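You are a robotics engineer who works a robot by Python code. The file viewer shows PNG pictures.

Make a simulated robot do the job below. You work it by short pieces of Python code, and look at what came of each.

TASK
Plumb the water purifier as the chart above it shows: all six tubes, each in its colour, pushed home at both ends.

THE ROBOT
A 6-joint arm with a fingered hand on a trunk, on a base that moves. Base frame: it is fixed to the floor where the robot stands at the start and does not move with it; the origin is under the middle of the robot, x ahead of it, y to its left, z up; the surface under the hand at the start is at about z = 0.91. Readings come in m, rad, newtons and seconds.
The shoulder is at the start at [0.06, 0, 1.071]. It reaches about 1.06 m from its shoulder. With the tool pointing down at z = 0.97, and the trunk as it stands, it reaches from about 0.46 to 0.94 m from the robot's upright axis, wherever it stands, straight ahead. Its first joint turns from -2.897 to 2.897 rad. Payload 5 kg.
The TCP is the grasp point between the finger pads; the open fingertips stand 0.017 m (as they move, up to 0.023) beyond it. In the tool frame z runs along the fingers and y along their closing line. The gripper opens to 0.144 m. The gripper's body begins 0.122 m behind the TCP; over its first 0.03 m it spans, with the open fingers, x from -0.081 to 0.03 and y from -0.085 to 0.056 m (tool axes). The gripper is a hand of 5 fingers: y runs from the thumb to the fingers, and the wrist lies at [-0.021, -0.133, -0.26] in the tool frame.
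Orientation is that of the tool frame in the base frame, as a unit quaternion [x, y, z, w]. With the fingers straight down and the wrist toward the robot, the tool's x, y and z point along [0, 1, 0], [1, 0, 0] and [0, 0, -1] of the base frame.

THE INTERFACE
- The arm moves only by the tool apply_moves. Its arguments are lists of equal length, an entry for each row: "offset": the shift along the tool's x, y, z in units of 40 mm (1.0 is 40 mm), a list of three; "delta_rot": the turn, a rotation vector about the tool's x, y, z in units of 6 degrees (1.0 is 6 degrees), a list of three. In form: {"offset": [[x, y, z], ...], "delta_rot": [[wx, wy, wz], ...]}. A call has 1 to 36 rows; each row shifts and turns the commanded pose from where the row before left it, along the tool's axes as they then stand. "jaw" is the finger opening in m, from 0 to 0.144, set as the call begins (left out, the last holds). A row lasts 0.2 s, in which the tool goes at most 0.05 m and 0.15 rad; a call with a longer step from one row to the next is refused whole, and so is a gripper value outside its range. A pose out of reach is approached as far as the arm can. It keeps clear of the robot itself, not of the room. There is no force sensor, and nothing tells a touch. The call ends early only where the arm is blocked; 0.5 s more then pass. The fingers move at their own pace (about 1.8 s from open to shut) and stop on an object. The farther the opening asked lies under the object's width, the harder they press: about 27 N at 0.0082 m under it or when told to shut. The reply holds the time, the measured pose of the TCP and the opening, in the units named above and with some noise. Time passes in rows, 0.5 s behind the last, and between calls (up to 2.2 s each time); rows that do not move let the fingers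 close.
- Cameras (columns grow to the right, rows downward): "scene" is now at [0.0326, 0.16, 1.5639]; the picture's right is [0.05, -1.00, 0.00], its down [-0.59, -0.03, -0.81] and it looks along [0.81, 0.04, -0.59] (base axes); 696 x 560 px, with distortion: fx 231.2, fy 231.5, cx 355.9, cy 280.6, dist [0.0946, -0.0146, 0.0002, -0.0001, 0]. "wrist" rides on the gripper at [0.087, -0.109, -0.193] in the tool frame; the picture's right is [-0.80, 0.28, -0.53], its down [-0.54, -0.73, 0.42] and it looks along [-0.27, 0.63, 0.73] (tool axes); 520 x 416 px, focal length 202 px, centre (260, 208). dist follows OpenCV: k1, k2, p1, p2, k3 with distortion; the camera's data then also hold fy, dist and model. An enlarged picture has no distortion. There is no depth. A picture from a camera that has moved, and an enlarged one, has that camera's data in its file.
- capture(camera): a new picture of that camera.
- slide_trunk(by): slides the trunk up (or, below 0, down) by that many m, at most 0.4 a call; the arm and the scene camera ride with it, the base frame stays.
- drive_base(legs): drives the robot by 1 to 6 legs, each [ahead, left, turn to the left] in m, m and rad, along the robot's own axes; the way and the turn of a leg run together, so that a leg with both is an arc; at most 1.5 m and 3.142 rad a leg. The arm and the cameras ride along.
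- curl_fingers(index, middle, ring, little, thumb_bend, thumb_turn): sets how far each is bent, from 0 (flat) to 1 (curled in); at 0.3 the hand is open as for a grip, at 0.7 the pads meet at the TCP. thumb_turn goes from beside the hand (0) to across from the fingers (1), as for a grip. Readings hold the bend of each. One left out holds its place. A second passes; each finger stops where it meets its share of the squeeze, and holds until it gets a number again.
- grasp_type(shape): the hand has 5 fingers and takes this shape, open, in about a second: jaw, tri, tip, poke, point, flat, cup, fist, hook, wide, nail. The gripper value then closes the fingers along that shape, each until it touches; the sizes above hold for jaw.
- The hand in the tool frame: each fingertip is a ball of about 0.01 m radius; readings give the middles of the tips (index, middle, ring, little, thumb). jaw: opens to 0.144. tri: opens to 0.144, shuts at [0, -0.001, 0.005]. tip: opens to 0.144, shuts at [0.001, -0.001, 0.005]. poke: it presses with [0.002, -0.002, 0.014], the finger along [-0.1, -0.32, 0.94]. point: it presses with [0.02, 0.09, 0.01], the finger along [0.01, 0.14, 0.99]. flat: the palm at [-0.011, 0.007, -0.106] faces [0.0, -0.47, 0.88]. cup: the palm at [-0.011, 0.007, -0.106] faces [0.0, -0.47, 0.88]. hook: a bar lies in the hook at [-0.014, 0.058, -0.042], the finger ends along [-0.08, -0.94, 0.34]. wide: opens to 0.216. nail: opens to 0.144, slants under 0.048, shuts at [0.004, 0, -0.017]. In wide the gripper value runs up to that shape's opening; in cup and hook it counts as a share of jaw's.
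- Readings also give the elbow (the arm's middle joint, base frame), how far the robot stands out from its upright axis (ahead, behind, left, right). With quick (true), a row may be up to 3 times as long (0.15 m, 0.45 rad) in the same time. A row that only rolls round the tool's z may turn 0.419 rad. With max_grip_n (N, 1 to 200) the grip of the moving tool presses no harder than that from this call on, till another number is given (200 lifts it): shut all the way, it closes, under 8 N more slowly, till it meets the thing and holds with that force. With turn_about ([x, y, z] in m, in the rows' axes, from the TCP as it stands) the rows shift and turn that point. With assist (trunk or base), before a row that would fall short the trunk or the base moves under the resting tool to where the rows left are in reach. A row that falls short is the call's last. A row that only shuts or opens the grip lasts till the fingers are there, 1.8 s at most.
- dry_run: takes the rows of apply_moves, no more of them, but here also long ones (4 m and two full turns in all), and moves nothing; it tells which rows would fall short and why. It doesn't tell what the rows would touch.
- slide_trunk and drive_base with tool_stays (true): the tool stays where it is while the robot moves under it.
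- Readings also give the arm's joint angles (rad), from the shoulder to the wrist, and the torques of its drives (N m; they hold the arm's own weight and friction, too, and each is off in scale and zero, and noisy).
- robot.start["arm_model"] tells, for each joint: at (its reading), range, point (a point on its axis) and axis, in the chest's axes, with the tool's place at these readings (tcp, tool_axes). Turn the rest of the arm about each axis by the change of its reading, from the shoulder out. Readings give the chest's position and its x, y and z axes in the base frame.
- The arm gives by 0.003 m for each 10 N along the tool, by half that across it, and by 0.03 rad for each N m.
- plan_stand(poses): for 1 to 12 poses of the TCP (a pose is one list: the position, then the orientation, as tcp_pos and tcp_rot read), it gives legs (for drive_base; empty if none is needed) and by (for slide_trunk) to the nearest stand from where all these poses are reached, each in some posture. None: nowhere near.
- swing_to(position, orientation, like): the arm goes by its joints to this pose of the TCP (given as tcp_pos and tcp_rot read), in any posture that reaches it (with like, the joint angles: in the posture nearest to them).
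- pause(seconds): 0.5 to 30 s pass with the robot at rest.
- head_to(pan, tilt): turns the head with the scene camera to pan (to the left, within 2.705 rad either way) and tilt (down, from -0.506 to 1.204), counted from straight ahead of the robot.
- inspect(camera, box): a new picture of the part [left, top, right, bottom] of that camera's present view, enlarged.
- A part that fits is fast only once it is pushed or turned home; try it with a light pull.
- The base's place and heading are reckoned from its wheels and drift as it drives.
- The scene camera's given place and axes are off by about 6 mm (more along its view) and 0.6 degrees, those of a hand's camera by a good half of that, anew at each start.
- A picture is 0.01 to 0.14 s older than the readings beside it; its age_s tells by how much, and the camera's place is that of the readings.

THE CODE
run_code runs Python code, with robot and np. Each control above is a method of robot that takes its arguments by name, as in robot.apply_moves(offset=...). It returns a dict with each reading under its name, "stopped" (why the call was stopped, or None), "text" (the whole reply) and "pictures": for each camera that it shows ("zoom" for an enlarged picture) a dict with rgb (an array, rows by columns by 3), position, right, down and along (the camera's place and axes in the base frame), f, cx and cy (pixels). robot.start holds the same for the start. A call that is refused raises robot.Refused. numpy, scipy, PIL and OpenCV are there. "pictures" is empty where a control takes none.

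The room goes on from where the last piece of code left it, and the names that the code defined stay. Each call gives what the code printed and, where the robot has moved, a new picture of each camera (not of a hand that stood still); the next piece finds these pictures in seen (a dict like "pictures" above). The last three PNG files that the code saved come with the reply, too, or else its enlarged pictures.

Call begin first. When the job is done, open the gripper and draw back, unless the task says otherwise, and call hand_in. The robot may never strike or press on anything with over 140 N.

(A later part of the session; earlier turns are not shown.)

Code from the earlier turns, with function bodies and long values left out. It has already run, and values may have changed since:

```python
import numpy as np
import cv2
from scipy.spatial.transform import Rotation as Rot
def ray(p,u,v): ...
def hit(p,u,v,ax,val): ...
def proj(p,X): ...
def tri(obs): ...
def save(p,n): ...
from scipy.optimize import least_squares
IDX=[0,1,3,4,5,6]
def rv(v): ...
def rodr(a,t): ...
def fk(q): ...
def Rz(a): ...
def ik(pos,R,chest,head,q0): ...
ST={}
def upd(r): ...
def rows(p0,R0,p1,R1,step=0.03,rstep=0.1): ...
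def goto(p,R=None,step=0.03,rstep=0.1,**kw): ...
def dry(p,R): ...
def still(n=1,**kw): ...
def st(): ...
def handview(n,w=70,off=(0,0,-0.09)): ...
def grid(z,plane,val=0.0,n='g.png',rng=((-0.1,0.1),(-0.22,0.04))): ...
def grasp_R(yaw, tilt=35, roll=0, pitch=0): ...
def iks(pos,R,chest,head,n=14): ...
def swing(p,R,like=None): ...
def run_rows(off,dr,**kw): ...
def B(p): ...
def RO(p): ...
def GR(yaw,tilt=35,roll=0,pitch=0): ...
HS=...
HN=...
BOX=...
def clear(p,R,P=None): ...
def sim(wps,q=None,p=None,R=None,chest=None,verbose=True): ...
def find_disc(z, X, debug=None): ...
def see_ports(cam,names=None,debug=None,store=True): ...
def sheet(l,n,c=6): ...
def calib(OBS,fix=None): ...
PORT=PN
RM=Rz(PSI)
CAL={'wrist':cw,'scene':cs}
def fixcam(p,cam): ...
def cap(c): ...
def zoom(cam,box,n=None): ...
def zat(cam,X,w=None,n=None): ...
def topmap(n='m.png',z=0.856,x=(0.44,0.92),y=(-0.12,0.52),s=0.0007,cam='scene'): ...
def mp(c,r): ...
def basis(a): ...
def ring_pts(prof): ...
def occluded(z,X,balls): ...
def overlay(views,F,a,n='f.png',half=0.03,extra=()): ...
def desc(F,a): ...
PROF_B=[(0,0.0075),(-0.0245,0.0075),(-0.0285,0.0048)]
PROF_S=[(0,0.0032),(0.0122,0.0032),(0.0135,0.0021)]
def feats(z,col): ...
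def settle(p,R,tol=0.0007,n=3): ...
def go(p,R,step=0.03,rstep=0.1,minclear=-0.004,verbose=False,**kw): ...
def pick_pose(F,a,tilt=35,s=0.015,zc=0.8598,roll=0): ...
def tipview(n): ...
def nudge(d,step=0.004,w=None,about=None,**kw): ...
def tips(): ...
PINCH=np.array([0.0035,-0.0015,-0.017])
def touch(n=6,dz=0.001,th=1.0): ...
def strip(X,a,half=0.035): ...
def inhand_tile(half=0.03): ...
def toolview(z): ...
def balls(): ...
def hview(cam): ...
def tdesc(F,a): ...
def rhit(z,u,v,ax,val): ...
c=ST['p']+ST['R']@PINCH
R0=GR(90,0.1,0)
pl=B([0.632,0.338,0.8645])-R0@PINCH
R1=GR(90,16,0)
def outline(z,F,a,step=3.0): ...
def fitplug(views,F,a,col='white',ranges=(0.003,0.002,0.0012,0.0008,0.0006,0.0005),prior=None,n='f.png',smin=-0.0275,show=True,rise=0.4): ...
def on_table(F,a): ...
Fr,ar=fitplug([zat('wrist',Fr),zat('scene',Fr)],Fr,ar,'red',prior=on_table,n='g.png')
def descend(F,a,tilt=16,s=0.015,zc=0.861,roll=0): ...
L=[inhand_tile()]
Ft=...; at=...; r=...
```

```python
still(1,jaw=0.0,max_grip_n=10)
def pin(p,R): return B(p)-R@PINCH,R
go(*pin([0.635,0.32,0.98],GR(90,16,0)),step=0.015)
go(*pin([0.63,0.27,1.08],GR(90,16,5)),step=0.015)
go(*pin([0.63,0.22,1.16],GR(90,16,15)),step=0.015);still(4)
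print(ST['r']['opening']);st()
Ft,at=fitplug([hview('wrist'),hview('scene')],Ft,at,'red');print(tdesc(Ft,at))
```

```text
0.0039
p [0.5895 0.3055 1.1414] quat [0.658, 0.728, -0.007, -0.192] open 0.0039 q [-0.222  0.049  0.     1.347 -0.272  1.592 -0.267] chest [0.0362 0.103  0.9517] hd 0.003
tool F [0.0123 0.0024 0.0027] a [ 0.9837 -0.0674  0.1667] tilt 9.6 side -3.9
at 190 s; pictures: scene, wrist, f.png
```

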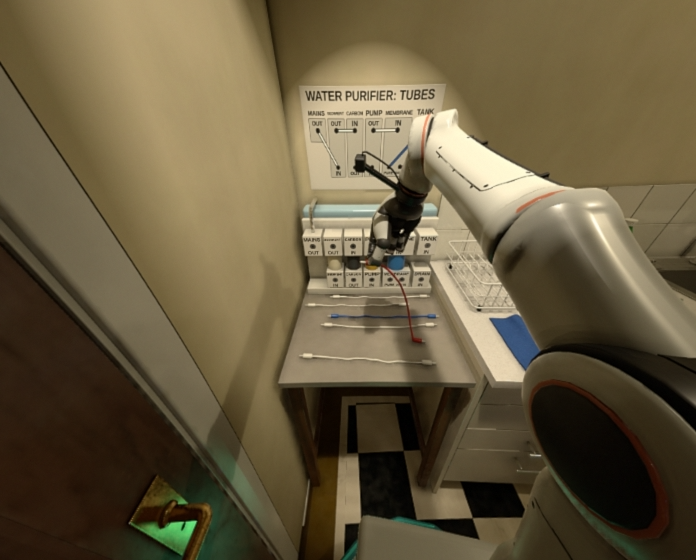

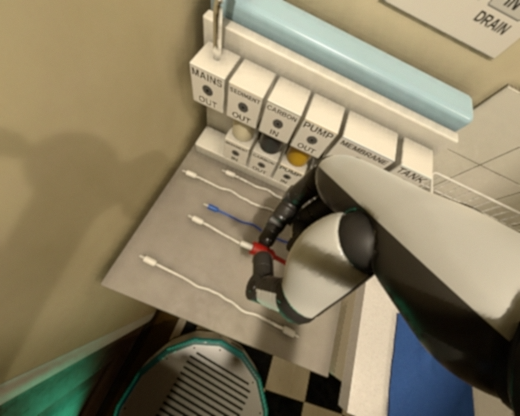

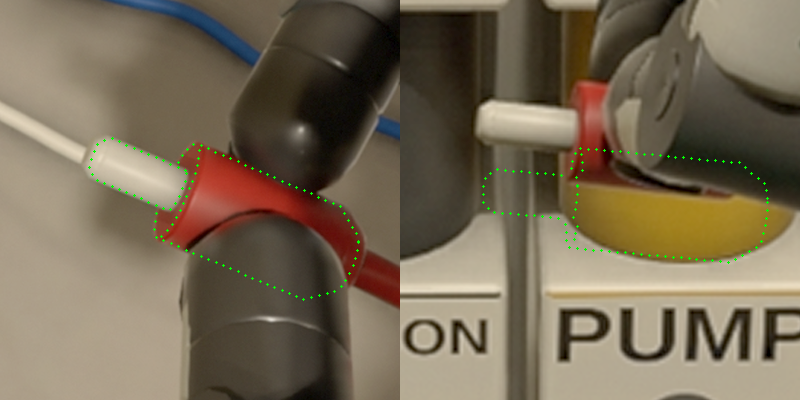

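```python
VH=[hview('wrist'),hview('scene')]
Ft,at=fitplug(VH,[0.017,-0.002,-0.0075],[0.985,-0.03,0.17],'red');print(tdesc(Ft,at))
def big(z,X,half=0.02,size=600):
    sc=z['f']/((X-z['position'])@z['along']);c=proj(z,X);k=size/(2*half*sc)
    A_=np.array([[k,0,size/2-k*c[0]],[0,k,size/2-k*c[1]]]);im=cv2.warpAffine(z['rgb'],A_,(size,size),flags=cv2.INTER_CUBIC);return np.clip((im/255.)**0.7*270,0,255).astype(np.uint8),A_
sheet([big(z,Ft)[0] for z in VH],'a.png',2)
zat('scene',B([0.63,0.12,1.0]),w=90,n='b.png');
```

```text
tool F [ 0.0164 -0.004  -0.0084] a [ 0.9898 -0.0733  0.1219] tilt 7.0 side -4.2
at 190 s; pictures: f.png, a.png, b.png
```

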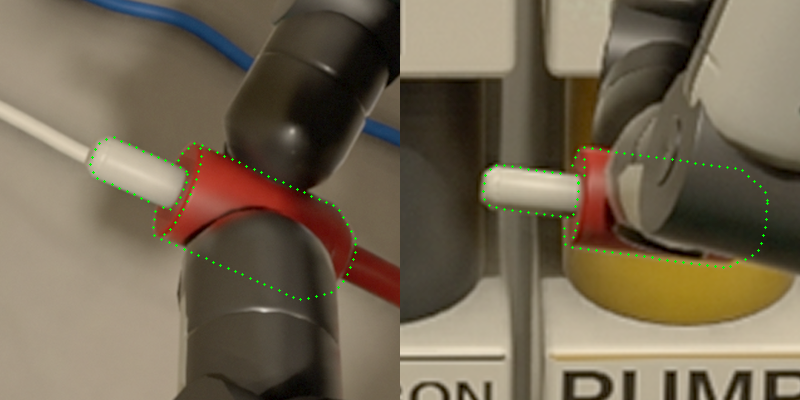

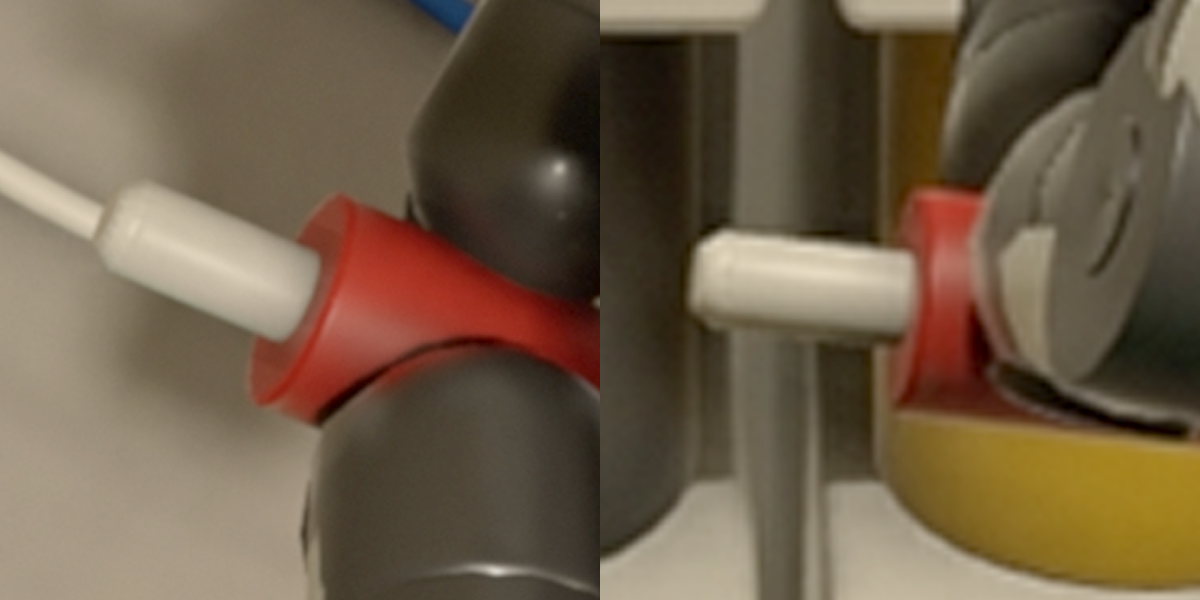

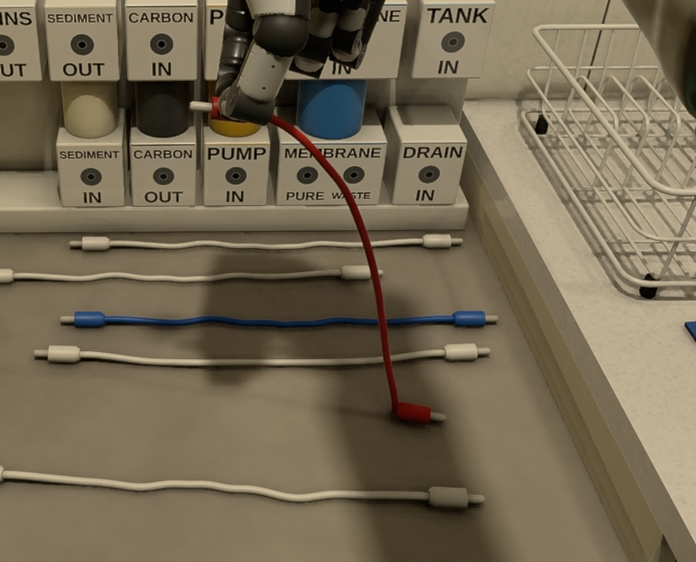

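```python
Zb=zat('scene',B([0.63,0.12,1.0]),w=90)
for u,v in [(465,100),(560,232),(696,432)]: print('counter edge',rhit(Zb,u,v,2,0.91))
for u,v in [(541,132),(648,296)]: print('rack foot',rhit(Zb,u,v,2,0.91))
for zt in (1.0,1.02,1.04): print(zt,rhit(Zb,535,28,2,zt),rhit(Zb,690,192,2,zt))
print('tail',rhit(Zb,445,418,2,0.8565),rhit(Zb,397,410,2,0.8565))
PROF_S=[(0,0.0032),(0.0126,0.0032),(0.014,0.0021)]
Ft,at=fitplug(VH,Ft,at,'red',show=False);print(tdesc(Ft,at))
def ins_pose(port,Ft,at,roll=25,gap=0.0,dpitch=0.0,dy=0.0,dz=0.0):
    # tool pose that puts the plug's front face 'gap' before the port, along the port's axis
    at=at/np.linalg.norm(at);yv=np.array([0,-1.,0]);yv=yv-(yv@at)*at;yv/=np.linalg.norm(yv)
    Mt=np.array([at,yv,np.cross(at,yv)]).T
    R=RM@rv([0,np.radians(dpitch),0])@rv([np.radians(roll),0,0])@Mt.T
    tip=PORT[port]+B([0.014-gap,dy,dz])
    return tip-R@(Ft+0.014*at),R
for roll in (25,35,45):
    p,R=ins_pose('drain',Ft,at,roll);print(roll,clear(p,R)[:5]);C=RO(HS[:,:3]@R.T+p);print({HN[i]:C[i].round(3).tolist() for i in (2,3,7,14,17,20)})
```

```text
counter edge [ 1.0745 -0.1007  0.91  ]
counter edge [ 0.8099 -0.1212  0.91  ]
counter edge [ 0.5623 -0.1344  0.91  ]
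rack foot [ 0.9984 -0.1671  0.91  ]
rack foot [ 0.7155 -0.1657  0.91  ]
1.0 [ 1.0841 -0.1694  1.    ] [ 0.7477 -0.1902  1.    ]
1.02 [ 1.0406 -0.1504  1.02  ] [ 0.719  -0.1703  1.02  ]
1.04 [ 0.9971 -0.1313  1.04  ] [ 0.6904 -0.1503  1.04  ]
tail [0.6247 0.0294 0.8565] [0.6338 0.0678 0.8565]
tool F [ 0.0163 -0.004  -0.0084] a [ 0.9895 -0.0675  0.128 ] tilt 7.4 side -3.9
25 [(-0.005, 'blocks', 'tbase'), (0.001, 'plate', 'cam'), (0.001, 'rack', 'iMCP'), (0.013, 'counter', 'iPIP'), (0.026, 'tank', 'cam')]
{'iPIP': [0.873, -0.073, 0.934], 'iMCP': [0.869, -0.094, 0.985], 'tbase': [0.868, -0.023, 1.029], 'lMCP': [0.791, -0.082, 0.991], 'cam': [0.947, 0.003, 1.153], 'wrist': [0.83, 0.007, 1.203]}
35 [(-0.012, 'rack', 'palm'), (-0.005, 'blocks', 'tbase'), (0.001, 'plate', 'cam'), (0.004, 'counter', 'iPIP'), (0.022, 'plinth', 'iDIP')]
{'iPIP': [0.873, -0.074, 0.923], 'iMCP': [0.869, -0.103, 0.97], 'tbase': [0.868, -0.04, 1.025], 'lMCP': [0.791, -0.092, 0.977], 'cam': [0.947, -0.036, 1.151], 'wrist': [0.83, -0.041, 1.202]}
45 [(-0.028, 'rack', 'palm'), (-0.002, 'blocks', 'tbase'), (0.001, 'counter', 'iPIP'), (0.006, 'plate', 'cam'), (0.016, 'plinth', 'iDIP')]
{'iPIP': [0.873, -0.072, 0.912], 'iMCP': [0.869, -0.11, 0.953], 'tbase': [0.868, -0.057, 1.018], 'lMCP': [0.791, -0.1, 0.962], 'cam': [0.947, -0.075, 1.143], 'wrist': [0.83, -0.089, 1.192]}
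at 190 s; pictures: 638_zoom.png
```

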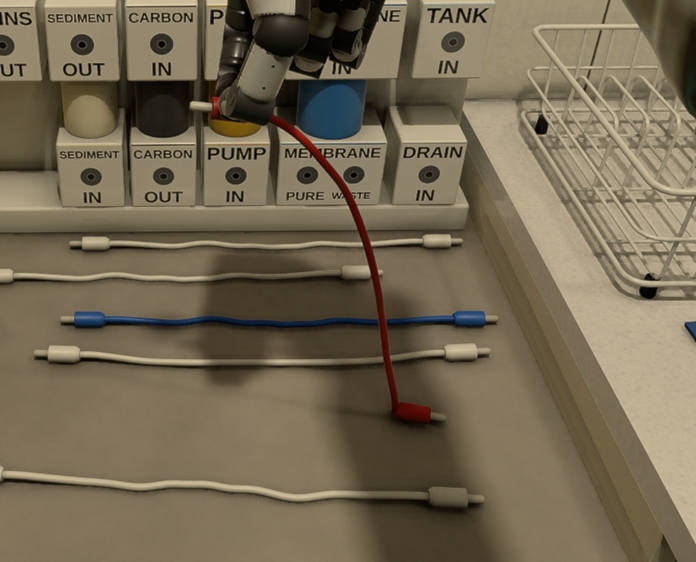

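```python
BOX.update({'counter':([0.45,-2,0],[1.1,-0.10,0.915]),'rack':([0.66,-0.55,0.9],[1.06,-0.135,1.04])})
still(1,jaw=0.0,max_grip_n=18)
W=[pin([0.63,0.22,1.225],GR(90,30,20)),pin([0.68,0.22,1.225],GR(45,35,25)),pin([0.71,0.17,1.225],GR(10,35,30))]
ok,_=sim(W)
if ok:
    for w in W: go(*w,step=0.012,rstep=0.05)
    still(5);st()
    Ft,at=fitplug([hview('wrist')],Ft,at,'red',prior=lambda F,a:np.array([(F[2]-a[2]/a[0]*(F[0]-0.004)+0.010)/0.0003]*8));print(tdesc(Ft,at))
    zat('scene',B([0.63,0.15,1.0]),w=90,n='b.png');
```

```text
q [-0.11  0.13  0.    1.14 -0.16  1.84 -0.29] err 0.000 dq 0.08 min|q6| 1.67 margin 1.02 [(0.206, 'blocks', 'iPIP'), (0.236, 'wall', 'cam')]
q [-0.25  0.02  0.    1.3  -0.36  1.52  0.78] err 0.000 dq 0.12 min|q6| 1.52 margin 1.08 [(0.198, 'blocks', 'iDIP'), (0.234, 'wall', 'tIP')]
q [-0.31  0.06  0.    1.23 -0.68  1.63  1.42] err 0.000 dq 0.10 min|q6| 1.52 margin 1.20 [(0.188, 'blocks', 'iDIP'), (0.239, 'wall', 'tIP')]
p [0.6834 0.2789 1.2116] quat [0.922, 0.066, 0.25, -0.288] open 0.0035 q [-0.314  0.059  0.     1.239 -0.688  1.623  1.431] chest [0.0362 0.103  0.9517] hd 0.003
tool F [ 0.016  -0.0025 -0.0079] a [ 0.9842 -0.0477  0.1706] tilt 9.8 side -2.7
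at 201 s; pictures: scene, wrist, f.png, b.png
```

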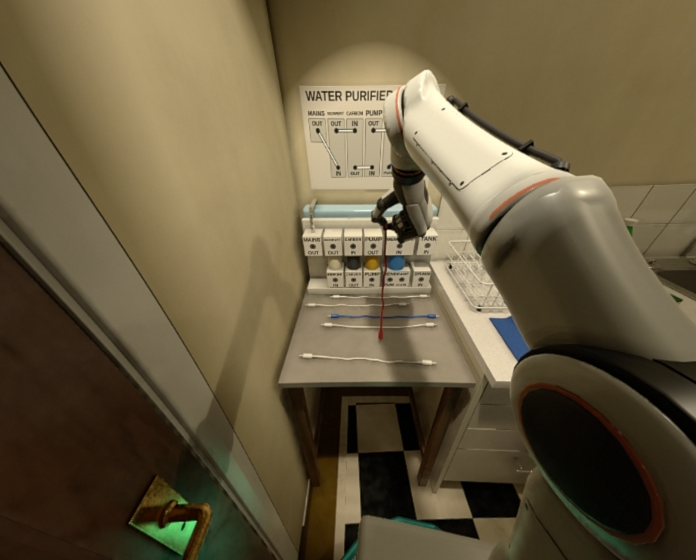

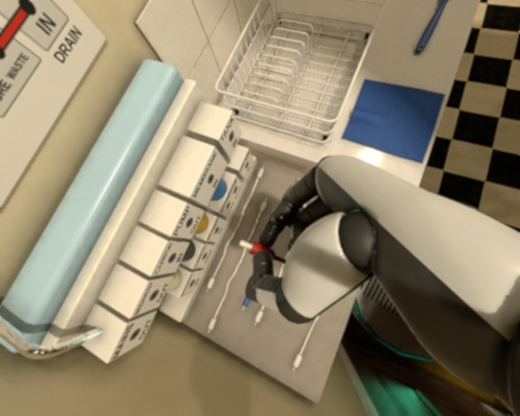

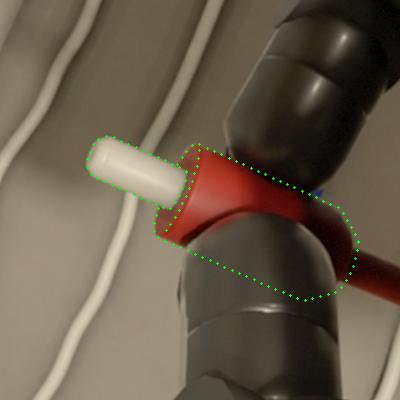

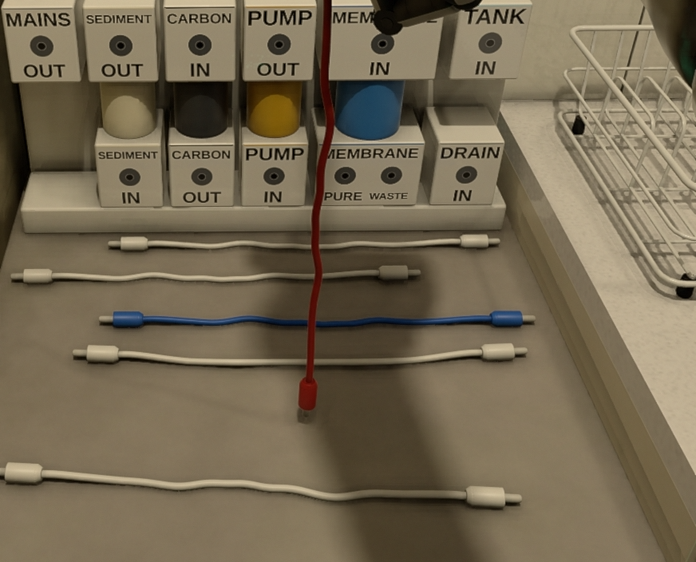

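```python
W=[pin([0.705,0.15,1.205],GR(10,35,30)),pin([0.70,0.07,1.16],GR(5,28,30)),pin([0.74,0.04,1.08],GR(0,20,30))]
ok,_=sim(W)
L=[]
if ok:
    for w in W:
        go(*w,step=0.008,rstep=0.04);L.append(cv2.resize(zat('scene',B([0.63,0.12,0.92]),w=70)['rgb'],None,fx=0.6,fy=0.6))
    sheet(L,'a.png',3)
```

```text
q [-0.27  0.02  0.    1.34 -0.63  1.54  1.42] err 0.000 dq 0.05 min|q6| 1.54 margin 1.23 [(0.184, 'blocks', 'iDIP'), (0.248, 'plate', 'iDIP')]
q [-0.1   0.04  0.    1.38 -0.58  1.56  1.27] err 0.000 dq 0.04 min|q6| 1.55 margin 1.18 [(0.176, 'rack', 'iPIP'), (0.179, 'blocks', 'iDIP')]
q [-0.05  0.22  0.    1.32 -0.58  1.55  1.24] err 0.000 dq 0.05 min|q6| 1.55 margin 1.19 [(0.11, 'rack', 'iMCP'), (0.138, 'blocks', 'itip')]
at 209 s; pictures: scene, wrist, a.png
```

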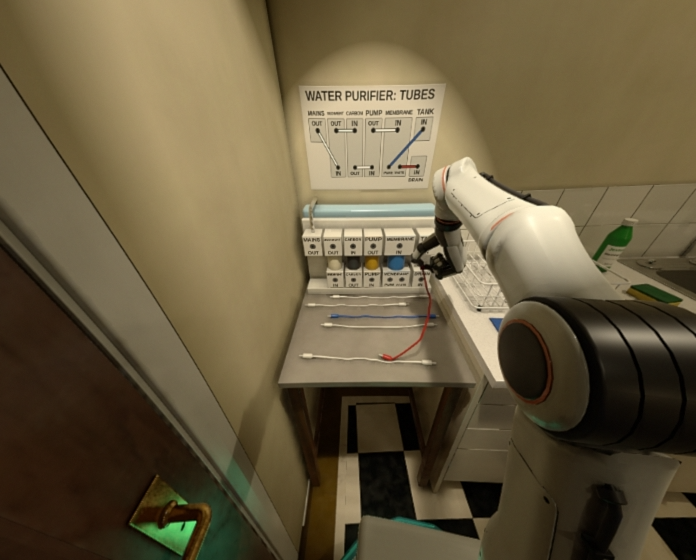

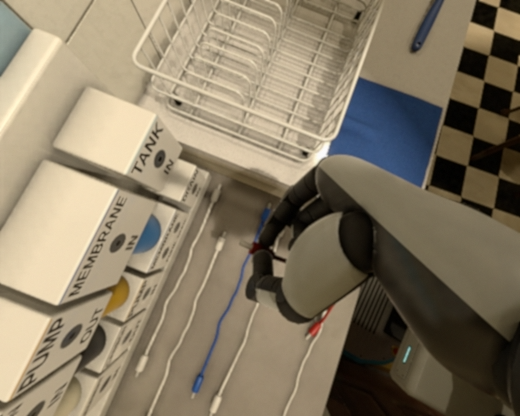

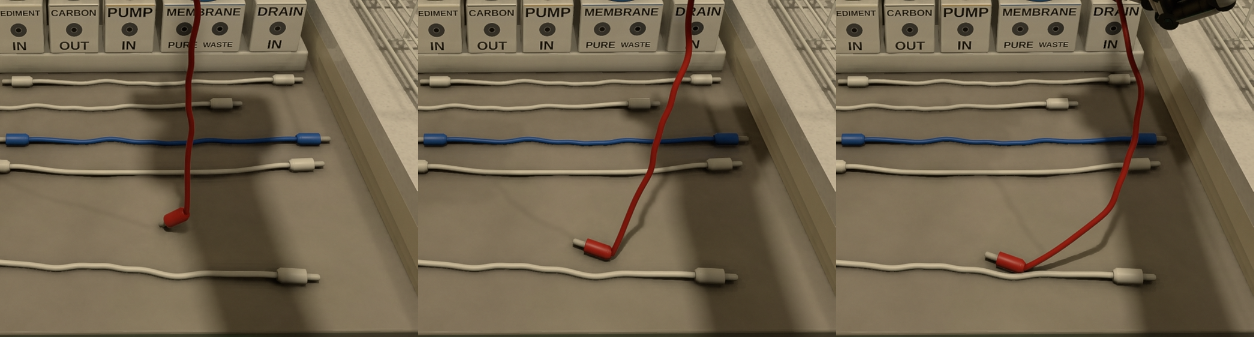

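```python
def depth_prior(z0=-0.010,sd=0.0005): return lambda F,a:np.array([(F[2]-a[2]/a[0]*(F[0]-0.004)-z0)/sd]*4)
p,R=ins_pose('drain',Ft,at,35,gap=0.09,dz=0.02)
sim([(p,R),ins_pose('drain',Ft,at,35,gap=0.02),ins_pose('drain',Ft,at,35,gap=0.0)])
go(p,R,step=0.012,rstep=0.04);still(2)
VH=[hview('wrist'),hview('scene')]
Ft,at=fitplug(VH,Ft,at,'red',prior=depth_prior(),ranges=(0.0015,0.0012,0.0008,0.0006));print(tdesc(Ft,at),ST['r']['opening'])
```

```text
q [ 0.06  0.55  0.    1.15 -0.49  1.58  1.05] err 0.000 dq 0.08 min|q6| 1.54 margin 1.12 [(0.015, 'rack', 'palm'), (0.028, 'counter', 'iPIP')]
q [ 0.04  0.83  0.    0.74 -0.57  1.75  0.99] err 0.000 dq 0.17 min|q6| 1.62 margin 0.71 [(0.015, 'rack', 'palm'), (0.017, 'counter', 'iPIP')]
q [ 0.04  0.97  0.    0.51 -0.63  1.89  0.93] err 0.000 dq 0.23 min|q6| 1.89 margin 0.47 [(-0.001, 'blocks', 'tbase'), (0.012, 'plate', 'cam')]
tool F [ 0.0175 -0.0046 -0.0072] a [ 0.9821 -0.0581  0.1794] tilt 10.4 side -3.3 0.0035
at 213 s; pictures: scene, wrist, f.png
```

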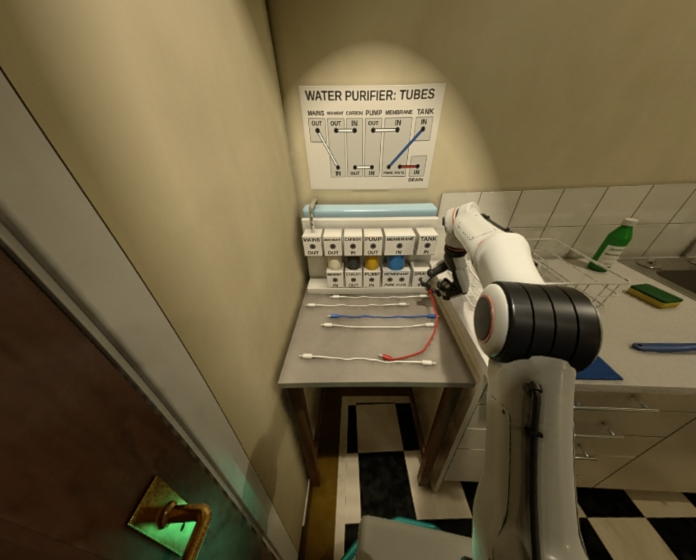

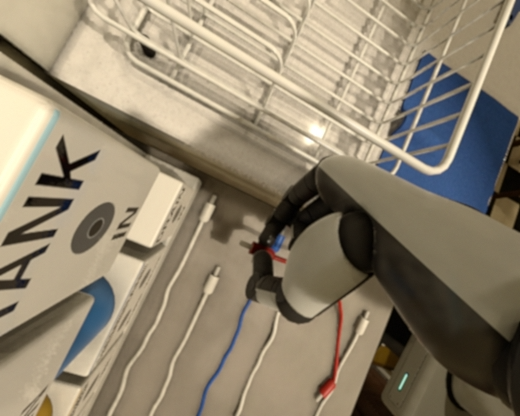

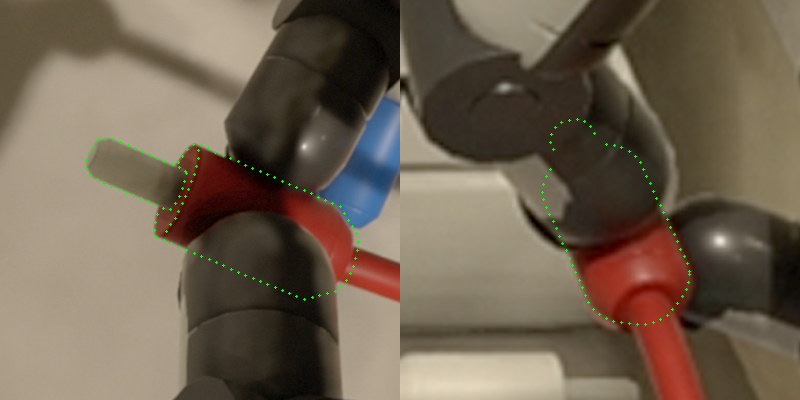

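```python
def camtool(r,cam='wrist'):
    z=r['pictures'][cam];R=Rot.from_quat(r['tcp_rot']).as_matrix();p=np.array(r['tcp_pos'])
    return R.T@(z['position']-p),R.T@np.array([z['right'],z['down'],z['along']]).T
for i in range(3):
    r=robot.capture(camera='wrist');print(r.get('tcp_pos'),r.get('tcp_rot'),r['pictures']['wrist']['position'],r.get('time_s'))
D=[]
for i in range(12):
    r=still(1);r2=robot.capture(camera='wrist');rr=dict(r);rr['pictures']=r2['pictures'];a_,b_=camtool(rr);D.append((a_,b_))
    print(r['time_s'],r['tcp_pos'],r['tcp_rot'],r2['pictures']['wrist']['position'],a_,r['joint angles'],list(r['pictures']))
```

```text
None None [0.8407 0.0838 1.1655] None
None None [0.8407 0.0838 1.1655] None
None None [0.8407 0.0838 1.1655] None
212.9 [0.7782, 0.1037, 0.9366] [0.953, 0.014, 0.055, -0.298] [0.8407 0.0839 1.1656] [ 0.0881 -0.1097 -0.1922] [0.061, 0.539, 0.0, 1.157, -0.501, 1.585, 1.056] []
213.2 [0.7782, 0.1037, 0.9366] [0.953, 0.014, 0.055, -0.298] [0.8407 0.0839 1.1656] [ 0.0881 -0.1097 -0.1922] [0.061, 0.539, 0.0, 1.157, -0.501, 1.585, 1.056] []
213.5 [0.7782, 0.1037, 0.9366] [0.953, 0.014, 0.055, -0.298] [0.8407 0.0838 1.1656] [ 0.0881 -0.1096 -0.1923] [0.061, 0.539, 0.0, 1.157, -0.501, 1.585, 1.056] []
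213.8 [0.7782, 0.1037, 0.9366] [0.953, 0.014, 0.055, -0.298] [0.8407 0.0839 1.1656] [ 0.0881 -0.1097 -0.1922] [0.061, 0.539, 0.0, 1.157, -0.501, 1.585, 1.056] []
214.1 [0.7782, 0.1037, 0.9366] [0.953, 0.014, 0.055, -0.298] [0.8407 0.0839 1.1656] [ 0.0881 -0.1097 -0.1922] [0.061, 0.539, 0.0, 1.157, -0.501, 1.585, 1.056] []
214.4 [0.7782, 0.1037, 0.9366] [0.953, 0.014, 0.055, -0.298] [0.8407 0.0839 1.1656] [ 0.0881 -0.1097 -0.1922] [0.061, 0.539, 0.0, 1.157, -0.501, 1.585, 1.056] []
214.7 [0.7782, 0.1037, 0.9366] [0.953, 0.014, 0.055, -0.298] [0.8407 0.0839 1.1656] [ 0.0881 -0.1097 -0.1922] [0.061, 0.539, 0.0, 1.157, -0.501, 1.585, 1.056] []
215.0 [0.7782, 0.1037, 0.9366] [0.953, 0.014, 0.055, -0.298] [0.8407 0.0838 1.1656] [ 0.0881 -0.1096 -0.1923] [0.061, 0.539, 0.0, 1.157, -0.501, 1.585, 1.056] []
215.3 [0.7782, 0.1037, 0.9366] [0.953, 0.014, 0.055, -0.298] [0.8407 0.0839 1.1656] [ 0.0881 -0.1097 -0.1922] [0.061, 0.539, 0.0, 1.157, -0.501, 1.585, 1.056] []
215.6 [0.7782, 0.1037, 0.9366] [0.953, 0.014, 0.055, -0.298] [0.8407 0.0838 1.1656] [ 0.0881 -0.1096 -0.1923] [0.061, 0.539, 0.0, 1.157, -0.501, 1.585, 1.056] []
215.9 [0.7782, 0.1037, 0.9366] [0.953, 0.014, 0.055, -0.298] [0.8407 0.0839 1.1656] [ 0.0881 -0.1097 -0.1922] [0.061, 0.539, 0.0, 1.157, -0.501, 1.585, 1.056] []
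216.2 [0.7782, 0.1037, 0.9366] [0.953, 0.014, 0.055, -0.298] [0.8407 0.0839 1.1656] [ 0.0881 -0.1097 -0.1922] [0.061, 0.539, 0.0, 1.157, -0.501, 1.585, 1.056] []
at 216 s; pictures: scene, wrist
```

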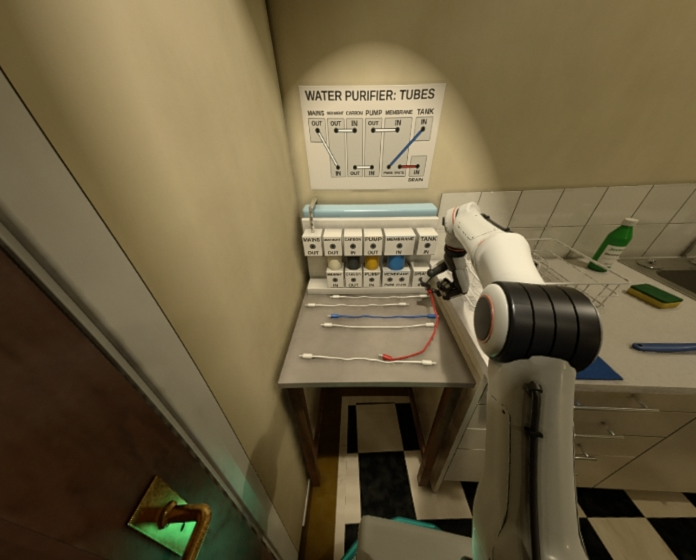

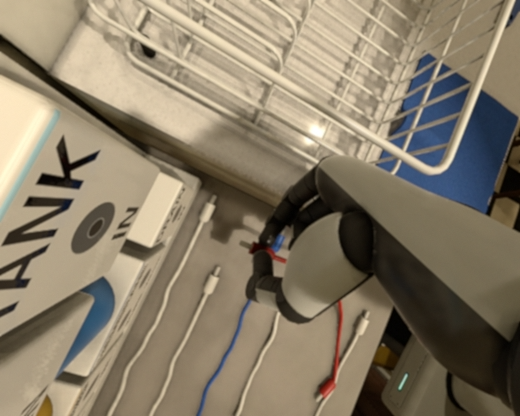

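```python
D=[]
for i in range(16):
    r=nudge(B([-0.001,0,0.002]) if i<8 else B([0.001,0,-0.002]));r=still(2);r2=robot.capture(camera='wrist');rr=dict(r);rr['pictures']=r2['pictures'];a_,b_=camtool(rr);D.append((a_,b_))
    z=r2['pictures']['wrist'];T,_=fk(ST['q']);ca=np.array(r['chest axes']).T
    print(RO(r['tcp_pos']),RO(z['position']),z['along'],a_,RO(ca@T[:3,3]+ST['chest']))
print(np.mean([d[0] for d in D],0),np.std([d[0] for d in D],0),Rot.from_matrix([d[1]@D[0][1].T for d in D]).as_rotvec().std(0))
```

```text
[ 0.7848 -0.0079  0.9384] [ 0.8433 -0.0356  1.1668] [-0.1585 -0.0951 -0.9828] [ 0.0874 -0.11   -0.1914] [ 0.7842 -0.008   0.9389]
[ 0.7831 -0.0066  0.9402] [ 0.8417 -0.0367  1.169 ] [-0.16   -0.0954 -0.9825] [ 0.0879 -0.1082 -0.193 ] [ 0.7825 -0.0075  0.9413]
[ 0.7825 -0.0067  0.942 ] [ 0.8403 -0.0354  1.1722] [-0.1607 -0.0952 -0.9825] [ 0.0871 -0.1101 -0.1935] [ 0.7818 -0.0086  0.9432]
[ 0.7807 -0.0062  0.9449] [ 0.84   -0.0367  1.173 ] [-0.157  -0.0963 -0.9829] [ 0.0885 -0.1076 -0.1925] [ 0.7809 -0.0086  0.9457]
[ 0.7787 -0.0069  0.946 ] [ 0.8385 -0.0353  1.177 ] [-0.1564 -0.0949 -0.9832] [ 0.0891 -0.1109 -0.1937] [ 0.7787 -0.0084  0.9478]
[ 0.7794 -0.0063  0.9493] [ 0.8367 -0.0348  1.1774] [-0.1578 -0.0942 -0.983 ] [ 0.0863 -0.1091 -0.1917] [ 0.7789 -0.0068  0.9487]
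[ 0.7775 -0.0061  0.9516] [ 0.8371 -0.0365  1.1796] [-0.1594 -0.0943 -0.9826] [ 0.0888 -0.1075 -0.1924] [ 0.7773 -0.0076  0.951 ]
[ 0.7763 -0.0059  0.9534] [ 0.8358 -0.0359  1.1817] [-0.1576 -0.096  -0.9828] [ 0.0887 -0.108  -0.1924] [ 0.7762 -0.0074  0.9536]
[ 0.7789 -0.0062  0.9506] [ 0.8372 -0.0349  1.1805] [-0.1576 -0.0961 -0.9829] [ 0.0876 -0.1101 -0.1931] [ 0.7779 -0.0078  0.9519]
[ 0.7797 -0.0052  0.9499] [ 0.8371 -0.0362  1.1784] [-0.1601 -0.094  -0.9827] [ 0.0865 -0.1075 -0.1935] [ 0.7789 -0.007   0.95  ]
[ 0.7789 -0.0067  0.9463] [ 0.8377 -0.0355  1.1748] [-0.1588 -0.0942 -0.9828] [ 0.0875 -0.1094 -0.192 ] [ 0.7795 -0.0085  0.9453]
[ 0.7807 -0.0073  0.944 ] [ 0.84   -0.0362  1.1746] [-0.1587 -0.0956 -0.9827] [ 0.0883 -0.111  -0.1934] [ 0.7811 -0.009   0.9452]
[ 0.7832 -0.0069  0.9439] [ 0.8398 -0.0355  1.1727] [-0.1572 -0.0951 -0.983 ] [ 0.0857 -0.1096 -0.1924] [ 0.7819 -0.0076  0.9426]
[ 0.784  -0.0072  0.9405] [ 0.8429 -0.0363  1.1692] [-0.1595 -0.0936 -0.9827] [ 0.0881 -0.1093 -0.1921] [ 0.783  -0.0079  0.9408]
[ 0.785  -0.0055  0.9381] [ 0.8434 -0.0352  1.1677] [-0.1591 -0.0946 -0.9827] [ 0.0882 -0.1093 -0.1931] [ 0.783  -0.0076  0.9392]
[ 0.7847 -0.0051  0.9361] [ 0.8433 -0.0361  1.1651] [-0.1576 -0.0947 -0.983 ] [ 0.088  -0.1079 -0.1935] [ 0.7845 -0.0081  0.9377]
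[ 0.0877 -0.1091 -0.1927] [0.0009 0.0011 0.0007] [0.0015 0.0014 0.0013]
at 233 s; pictures: scene, wrist
```

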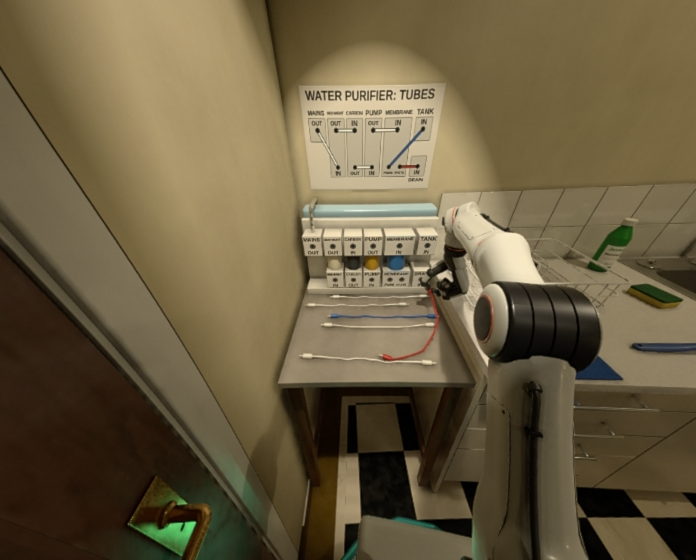

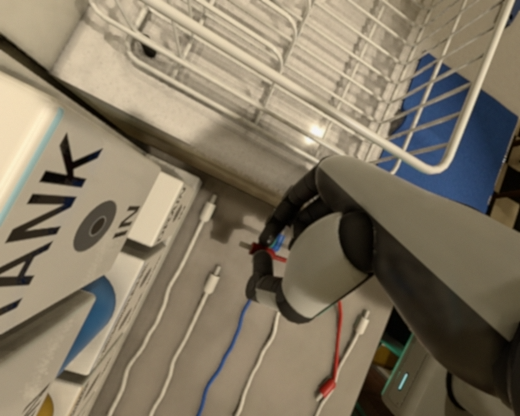

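```python
CT_p=np.mean([d[0] for d in D],0);CT_R=Rot.from_matrix([d[1] for d in D]).mean().as_matrix()
CTs=list(D)
def fused():
    z=robot.capture(camera='wrist')['pictures']['wrist'];Rc=np.array([z['right'],z['down'],z['along']]).T
    R1=Rot.from_matrix(Rc@CT_R.T);R=Rot.from_matrix([R1.as_matrix(),ST['R']]).mean(weights=[0.6,0.4]).as_matrix()
    p1=z['position']-R@CT_p
    CTs.append((ST['R'].T@(z['position']-ST['p']),ST['R'].T@Rc))
    return 0.5*(p1+ST['p']),R
def measure(n=4,d=None):
    d=B([-0.0015,0,0.0]) if d is None else np.array(d);P=[];Rs=[]
    still(2);p,R=fused();P.append(p);Rs.append(R)
    for i in range(n):
        nudge(d if i%2==0 else -d);still(1);p,R=fused();P.append(p-(d if i%2==0 else 0));Rs.append(R)
    ST['p']=np.mean(P,0);ST['R']=Rot.from_matrix(Rs).mean().as_matrix();ST['sd']=np.std(P,0)
    return ST['p'].copy(),ST['R'].copy()
def hview(cam):
    z=zat(cam,ST['p']+ST['R']@PINCH)
    if cam=='wrist':
        c=CAL['wrist'];z['position']=CT_p+CT_R@c[:3];z['right'],z['down'],z['along']=(CT_R@rv(c[3:])).T
    else: z=toolview(z)
    z['balls']=balls();return z
p,R=ins_pose('drain',Ft,at,5,gap=0.11,dz=0.03,dy=0.04)
go(p,R,step=0.012,rstep=0.04,verbose=True);measure();print(ST['sd'])
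VH=[hview('wrist'),hview('scene')]
Ft,at=fitplug(VH,Ft+[-0.001,0.001,0],at,'red',ranges=(0.0015,0.0012,0.0008,0.0006));print(tdesc(Ft,at),ST['r']['opening'])
```

```text
q [-0.23  0.44  0.    1.34 -1.07  1.6   1.45] err 0.000 dq 0.10 min|q6| 1.54 margin 1.17 [(0.029, 'rack', 'iMCP'), (0.039, 'counter', 'iPIP')]
[0.0006 0.0002 0.0005]
tool F [ 0.0165 -0.0039 -0.0064] a [ 0.9718 -0.0816  0.2213] tilt 12.8 side -4.7 0.0037
at 242 s; pictures: scene, wrist, f.png
```

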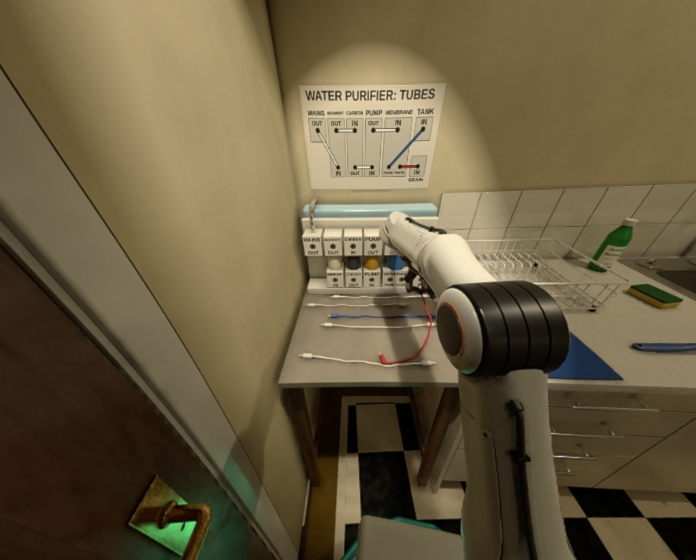

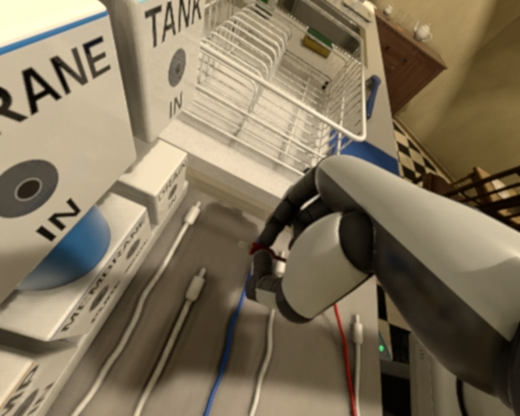

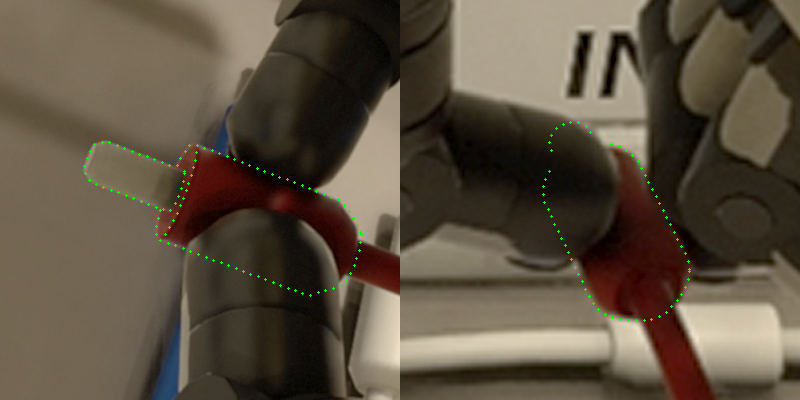

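```python
def jac():
    q=ST['q'];T,_=fk(q);J=[]
    for i in IDX:
        q2=q.copy();q2[i]+=1e-4;J.append((fk(q2)[0][:3,3]-T[:3,3])/1e-4)
    return (np.array(J)@Rz(ST['head']).T)
def force(t0):
    t=(np.array(ST['r']['joint torques'])-t0)[IDX];w=1/np.array([0.3,0.6,0.4,0.15,0.1,0.06])
    return RO(np.linalg.lstsq(jac()*w[:,None],t*w,rcond=None)[0])
def tiperr(port,Ft,at):
    tip=ST['p']+ST['R']@(Ft+0.014*at);a=RO(ST['R']@at)
    return RO(tip-PORT[port]),np.degrees([np.arctan2(a[1],a[0]),np.arcsin(a[2])])
ROLL=30
go(*ins_pose('drain',Ft,at,ROLL,gap=0.08),step=0.012,rstep=0.04,verbose=True);measure()
VH=[hview('wrist'),hview('scene')]
Ft,at=fitplug(VH,Ft,at,'red',ranges=(0.0012,0.001,0.0008,0.0006),n='g.png');print(tdesc(Ft,at),ST['r']['opening'],tiperr('drain',Ft,at))
go(*ins_pose('drain',Ft,at,ROLL,gap=0.02),step=0.008,rstep=0.04,verbose=True);measure()
print(tiperr('drain',Ft,at))
VH2=[hview('wrist'),hview('scene')];overlay(VH2,Ft,at,extra=[ST['R'].T@(PORT['drain']-ST['p'])])
```

```text
q [ 0.02  0.54  0.    1.22 -0.55  1.47  1.21] err 0.000 dq 0.11 min|q6| 1.47 margin 1.18 [(0.019, 'counter', 'iPIP'), (0.022, 'rack', 'iMCP')]
tool F [ 0.0167 -0.0042 -0.0072] a [ 0.9722 -0.0692  0.2237] tilt 13.0 side -4.0 0.0037 (array([-0.0657,  0.0001,  0.0008]), array([-0.5632, -0.0953]))
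q [ 0.    0.75  0.    0.88 -0.61  1.62  1.14] err 0.000 dq 0.19 min|q6| 1.53 margin 0.84 [(0.018, 'counter', 'iPIP'), (0.022, 'rack', 'iMCP')]
(array([-0.007 , -0.0007, -0.0008]), array([-0.0585,  0.1295]))
at 254 s; pictures: scene, wrist, g.png, f.png
```

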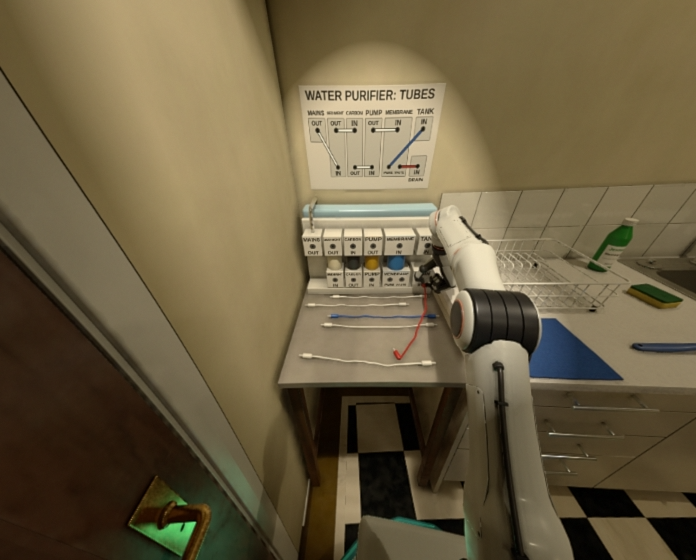

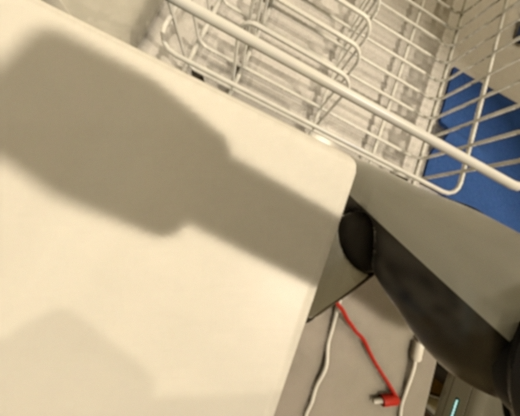

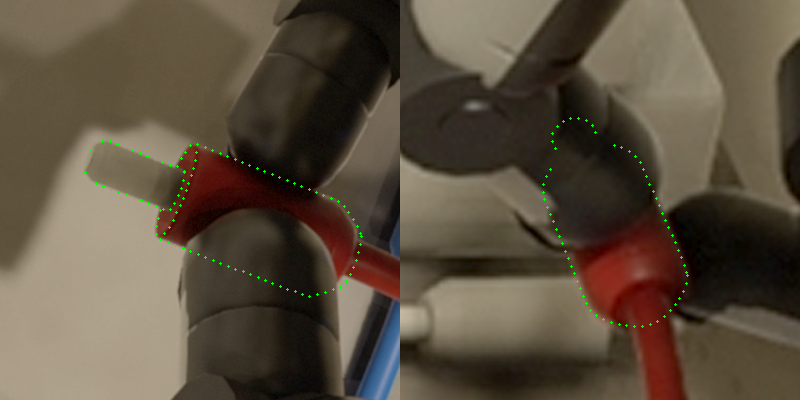

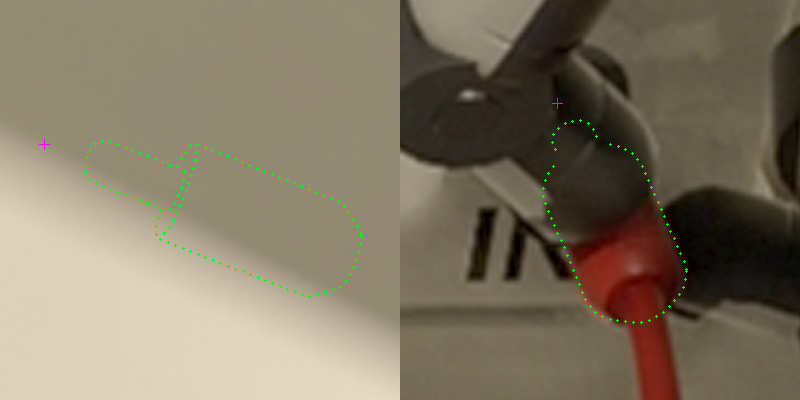

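```python
def tile(z,X,half=0.03,size=300):
    return big(z,X,half,size)[0]
def push(port,n,step=0.002,fmax=12,t0=None,L=None):
    for i in range(n):
        nudge(B([step,0,0]));r=still(1);ST['p'],ST['R']=fused();f=force(t0);e,an=tiperr(port,Ft,at)
        print(i,'tip mm',(e*1000).round(1),'F',f.round(1),r['opening'],*tips())
        if L is not None: L.append(tile(zat('scene',PORT[port]),PORT[port]+B([-0.015,0,0])))
        if f[0]>fmax or r['stopped']: break
nudge(B([0.002,0.0007,0.0008]));nudge(B([0.002,0,0]));t0=np.array(still(1)['joint torques'])
L=[];push('drain',6,t0=t0,L=L,fmax=6);sheet(L,'a.png',3)
```

```text
0 tip mm [-1.1 -0.1  1.2] F [ 0.2 -0.1 -0.1] 0.0038 [ 0.005   0.0105 -0.0151] [ 0.0031 -0.017  -0.0176]
1 tip mm [0.9 1.3 0.1] F [ 0.1 -0.6  0.5] 0.0039 [ 0.005   0.0105 -0.0151] [ 0.0031 -0.017  -0.0176]
2 tip mm [3.4 0.2 1.3] F [ 1.6 -1.5 -0. ] 0.0033 [ 0.0054  0.0096 -0.0153] [ 0.0031 -0.017  -0.0176]
3 tip mm [5.4 0.1 1.8] F [ 2.2 -1.2  1. ] 0.0027 [ 0.0054  0.0096 -0.0153] [ 0.0031 -0.017  -0.0176]
4 tip mm [ 6.2 -0.2  1.9] F [ 2.7 -1.9  0.5] 0.0027 [ 0.0054  0.0096 -0.0153] [ 0.0031 -0.017  -0.0176]
5 tip mm [7.3 0.4 0.2] F [ 5.4 -1.3 -0.9] 0.0027 [ 0.0054  0.0096 -0.0153] [ 0.0031 -0.017  -0.0176]
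at 262 s; pictures: scene, wrist, a.png
```

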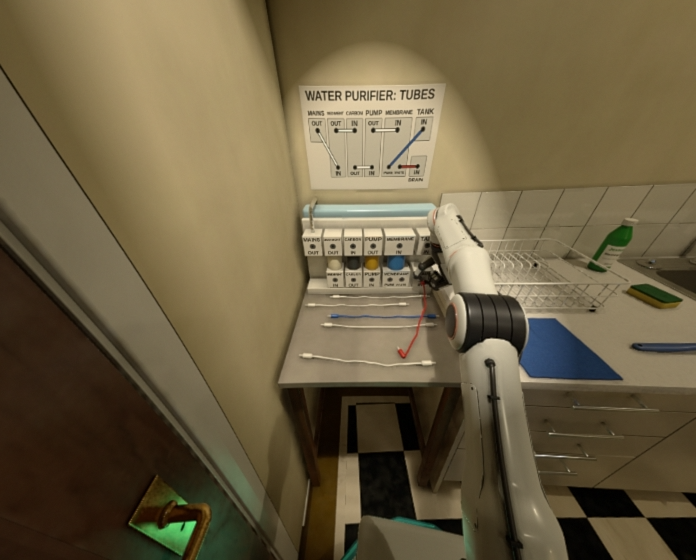

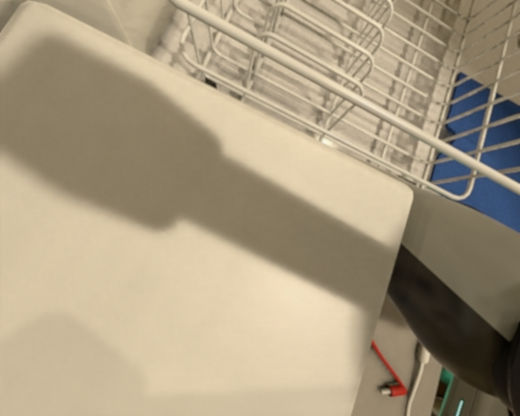

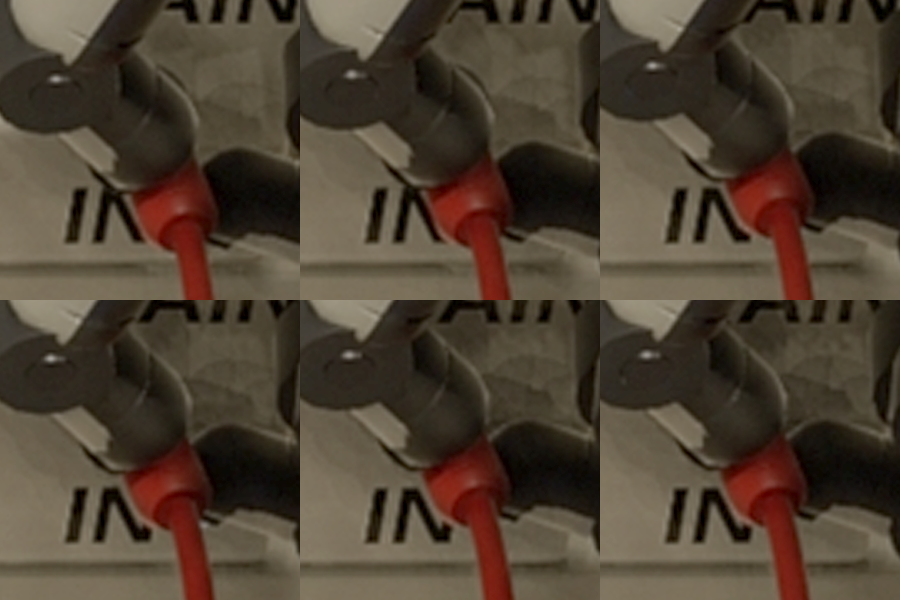

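```python
still(2,jaw=0.0,max_grip_n=27)
L=[];push('drain',5,step=0.0015,t0=t0,L=L,fmax=16);sheet(L,'a.png',3)
z=zat('scene',PORT['drain']);overlay([z],PORT['drain'],RM[:,0],'f.png');overlay([hview('scene')],Ft,at,'g.png')
```

```text
0 tip mm [8.6 0.8 1.7] F [ 6.9 -2.4  0.2] 0.0028 [ 0.0054  0.0096 -0.0153] [ 0.003  -0.0155 -0.0176]
1 tip mm [10.4  0.5  0.2] F [10.3 -2.  -0. ] 0.0027 [ 0.0054  0.0096 -0.0153] [ 0.0025 -0.0159 -0.0184]
2 tip mm [12.3  0.4  1. ] F [ 8.5 -3.1 -1.8] 0.0027 [ 0.0054  0.0096 -0.0153] [ 0.0025 -0.0159 -0.0184]
3 tip mm [13.7  0.6  1.3] F [ 8.1 -3.2 -0.6] 0.0027 [ 0.0054  0.0096 -0.0153] [ 0.0025 -0.0159 -0.0184]
4 tip mm [14.1 -0.3  1.6] F [ 9.9 -3.  -0.3] 0.0027 [ 0.0054  0.0096 -0.0153] [ 0.0025 -0.0159 -0.0184]
at 267 s; pictures: scene, wrist, a.png, f.png, g.png
```

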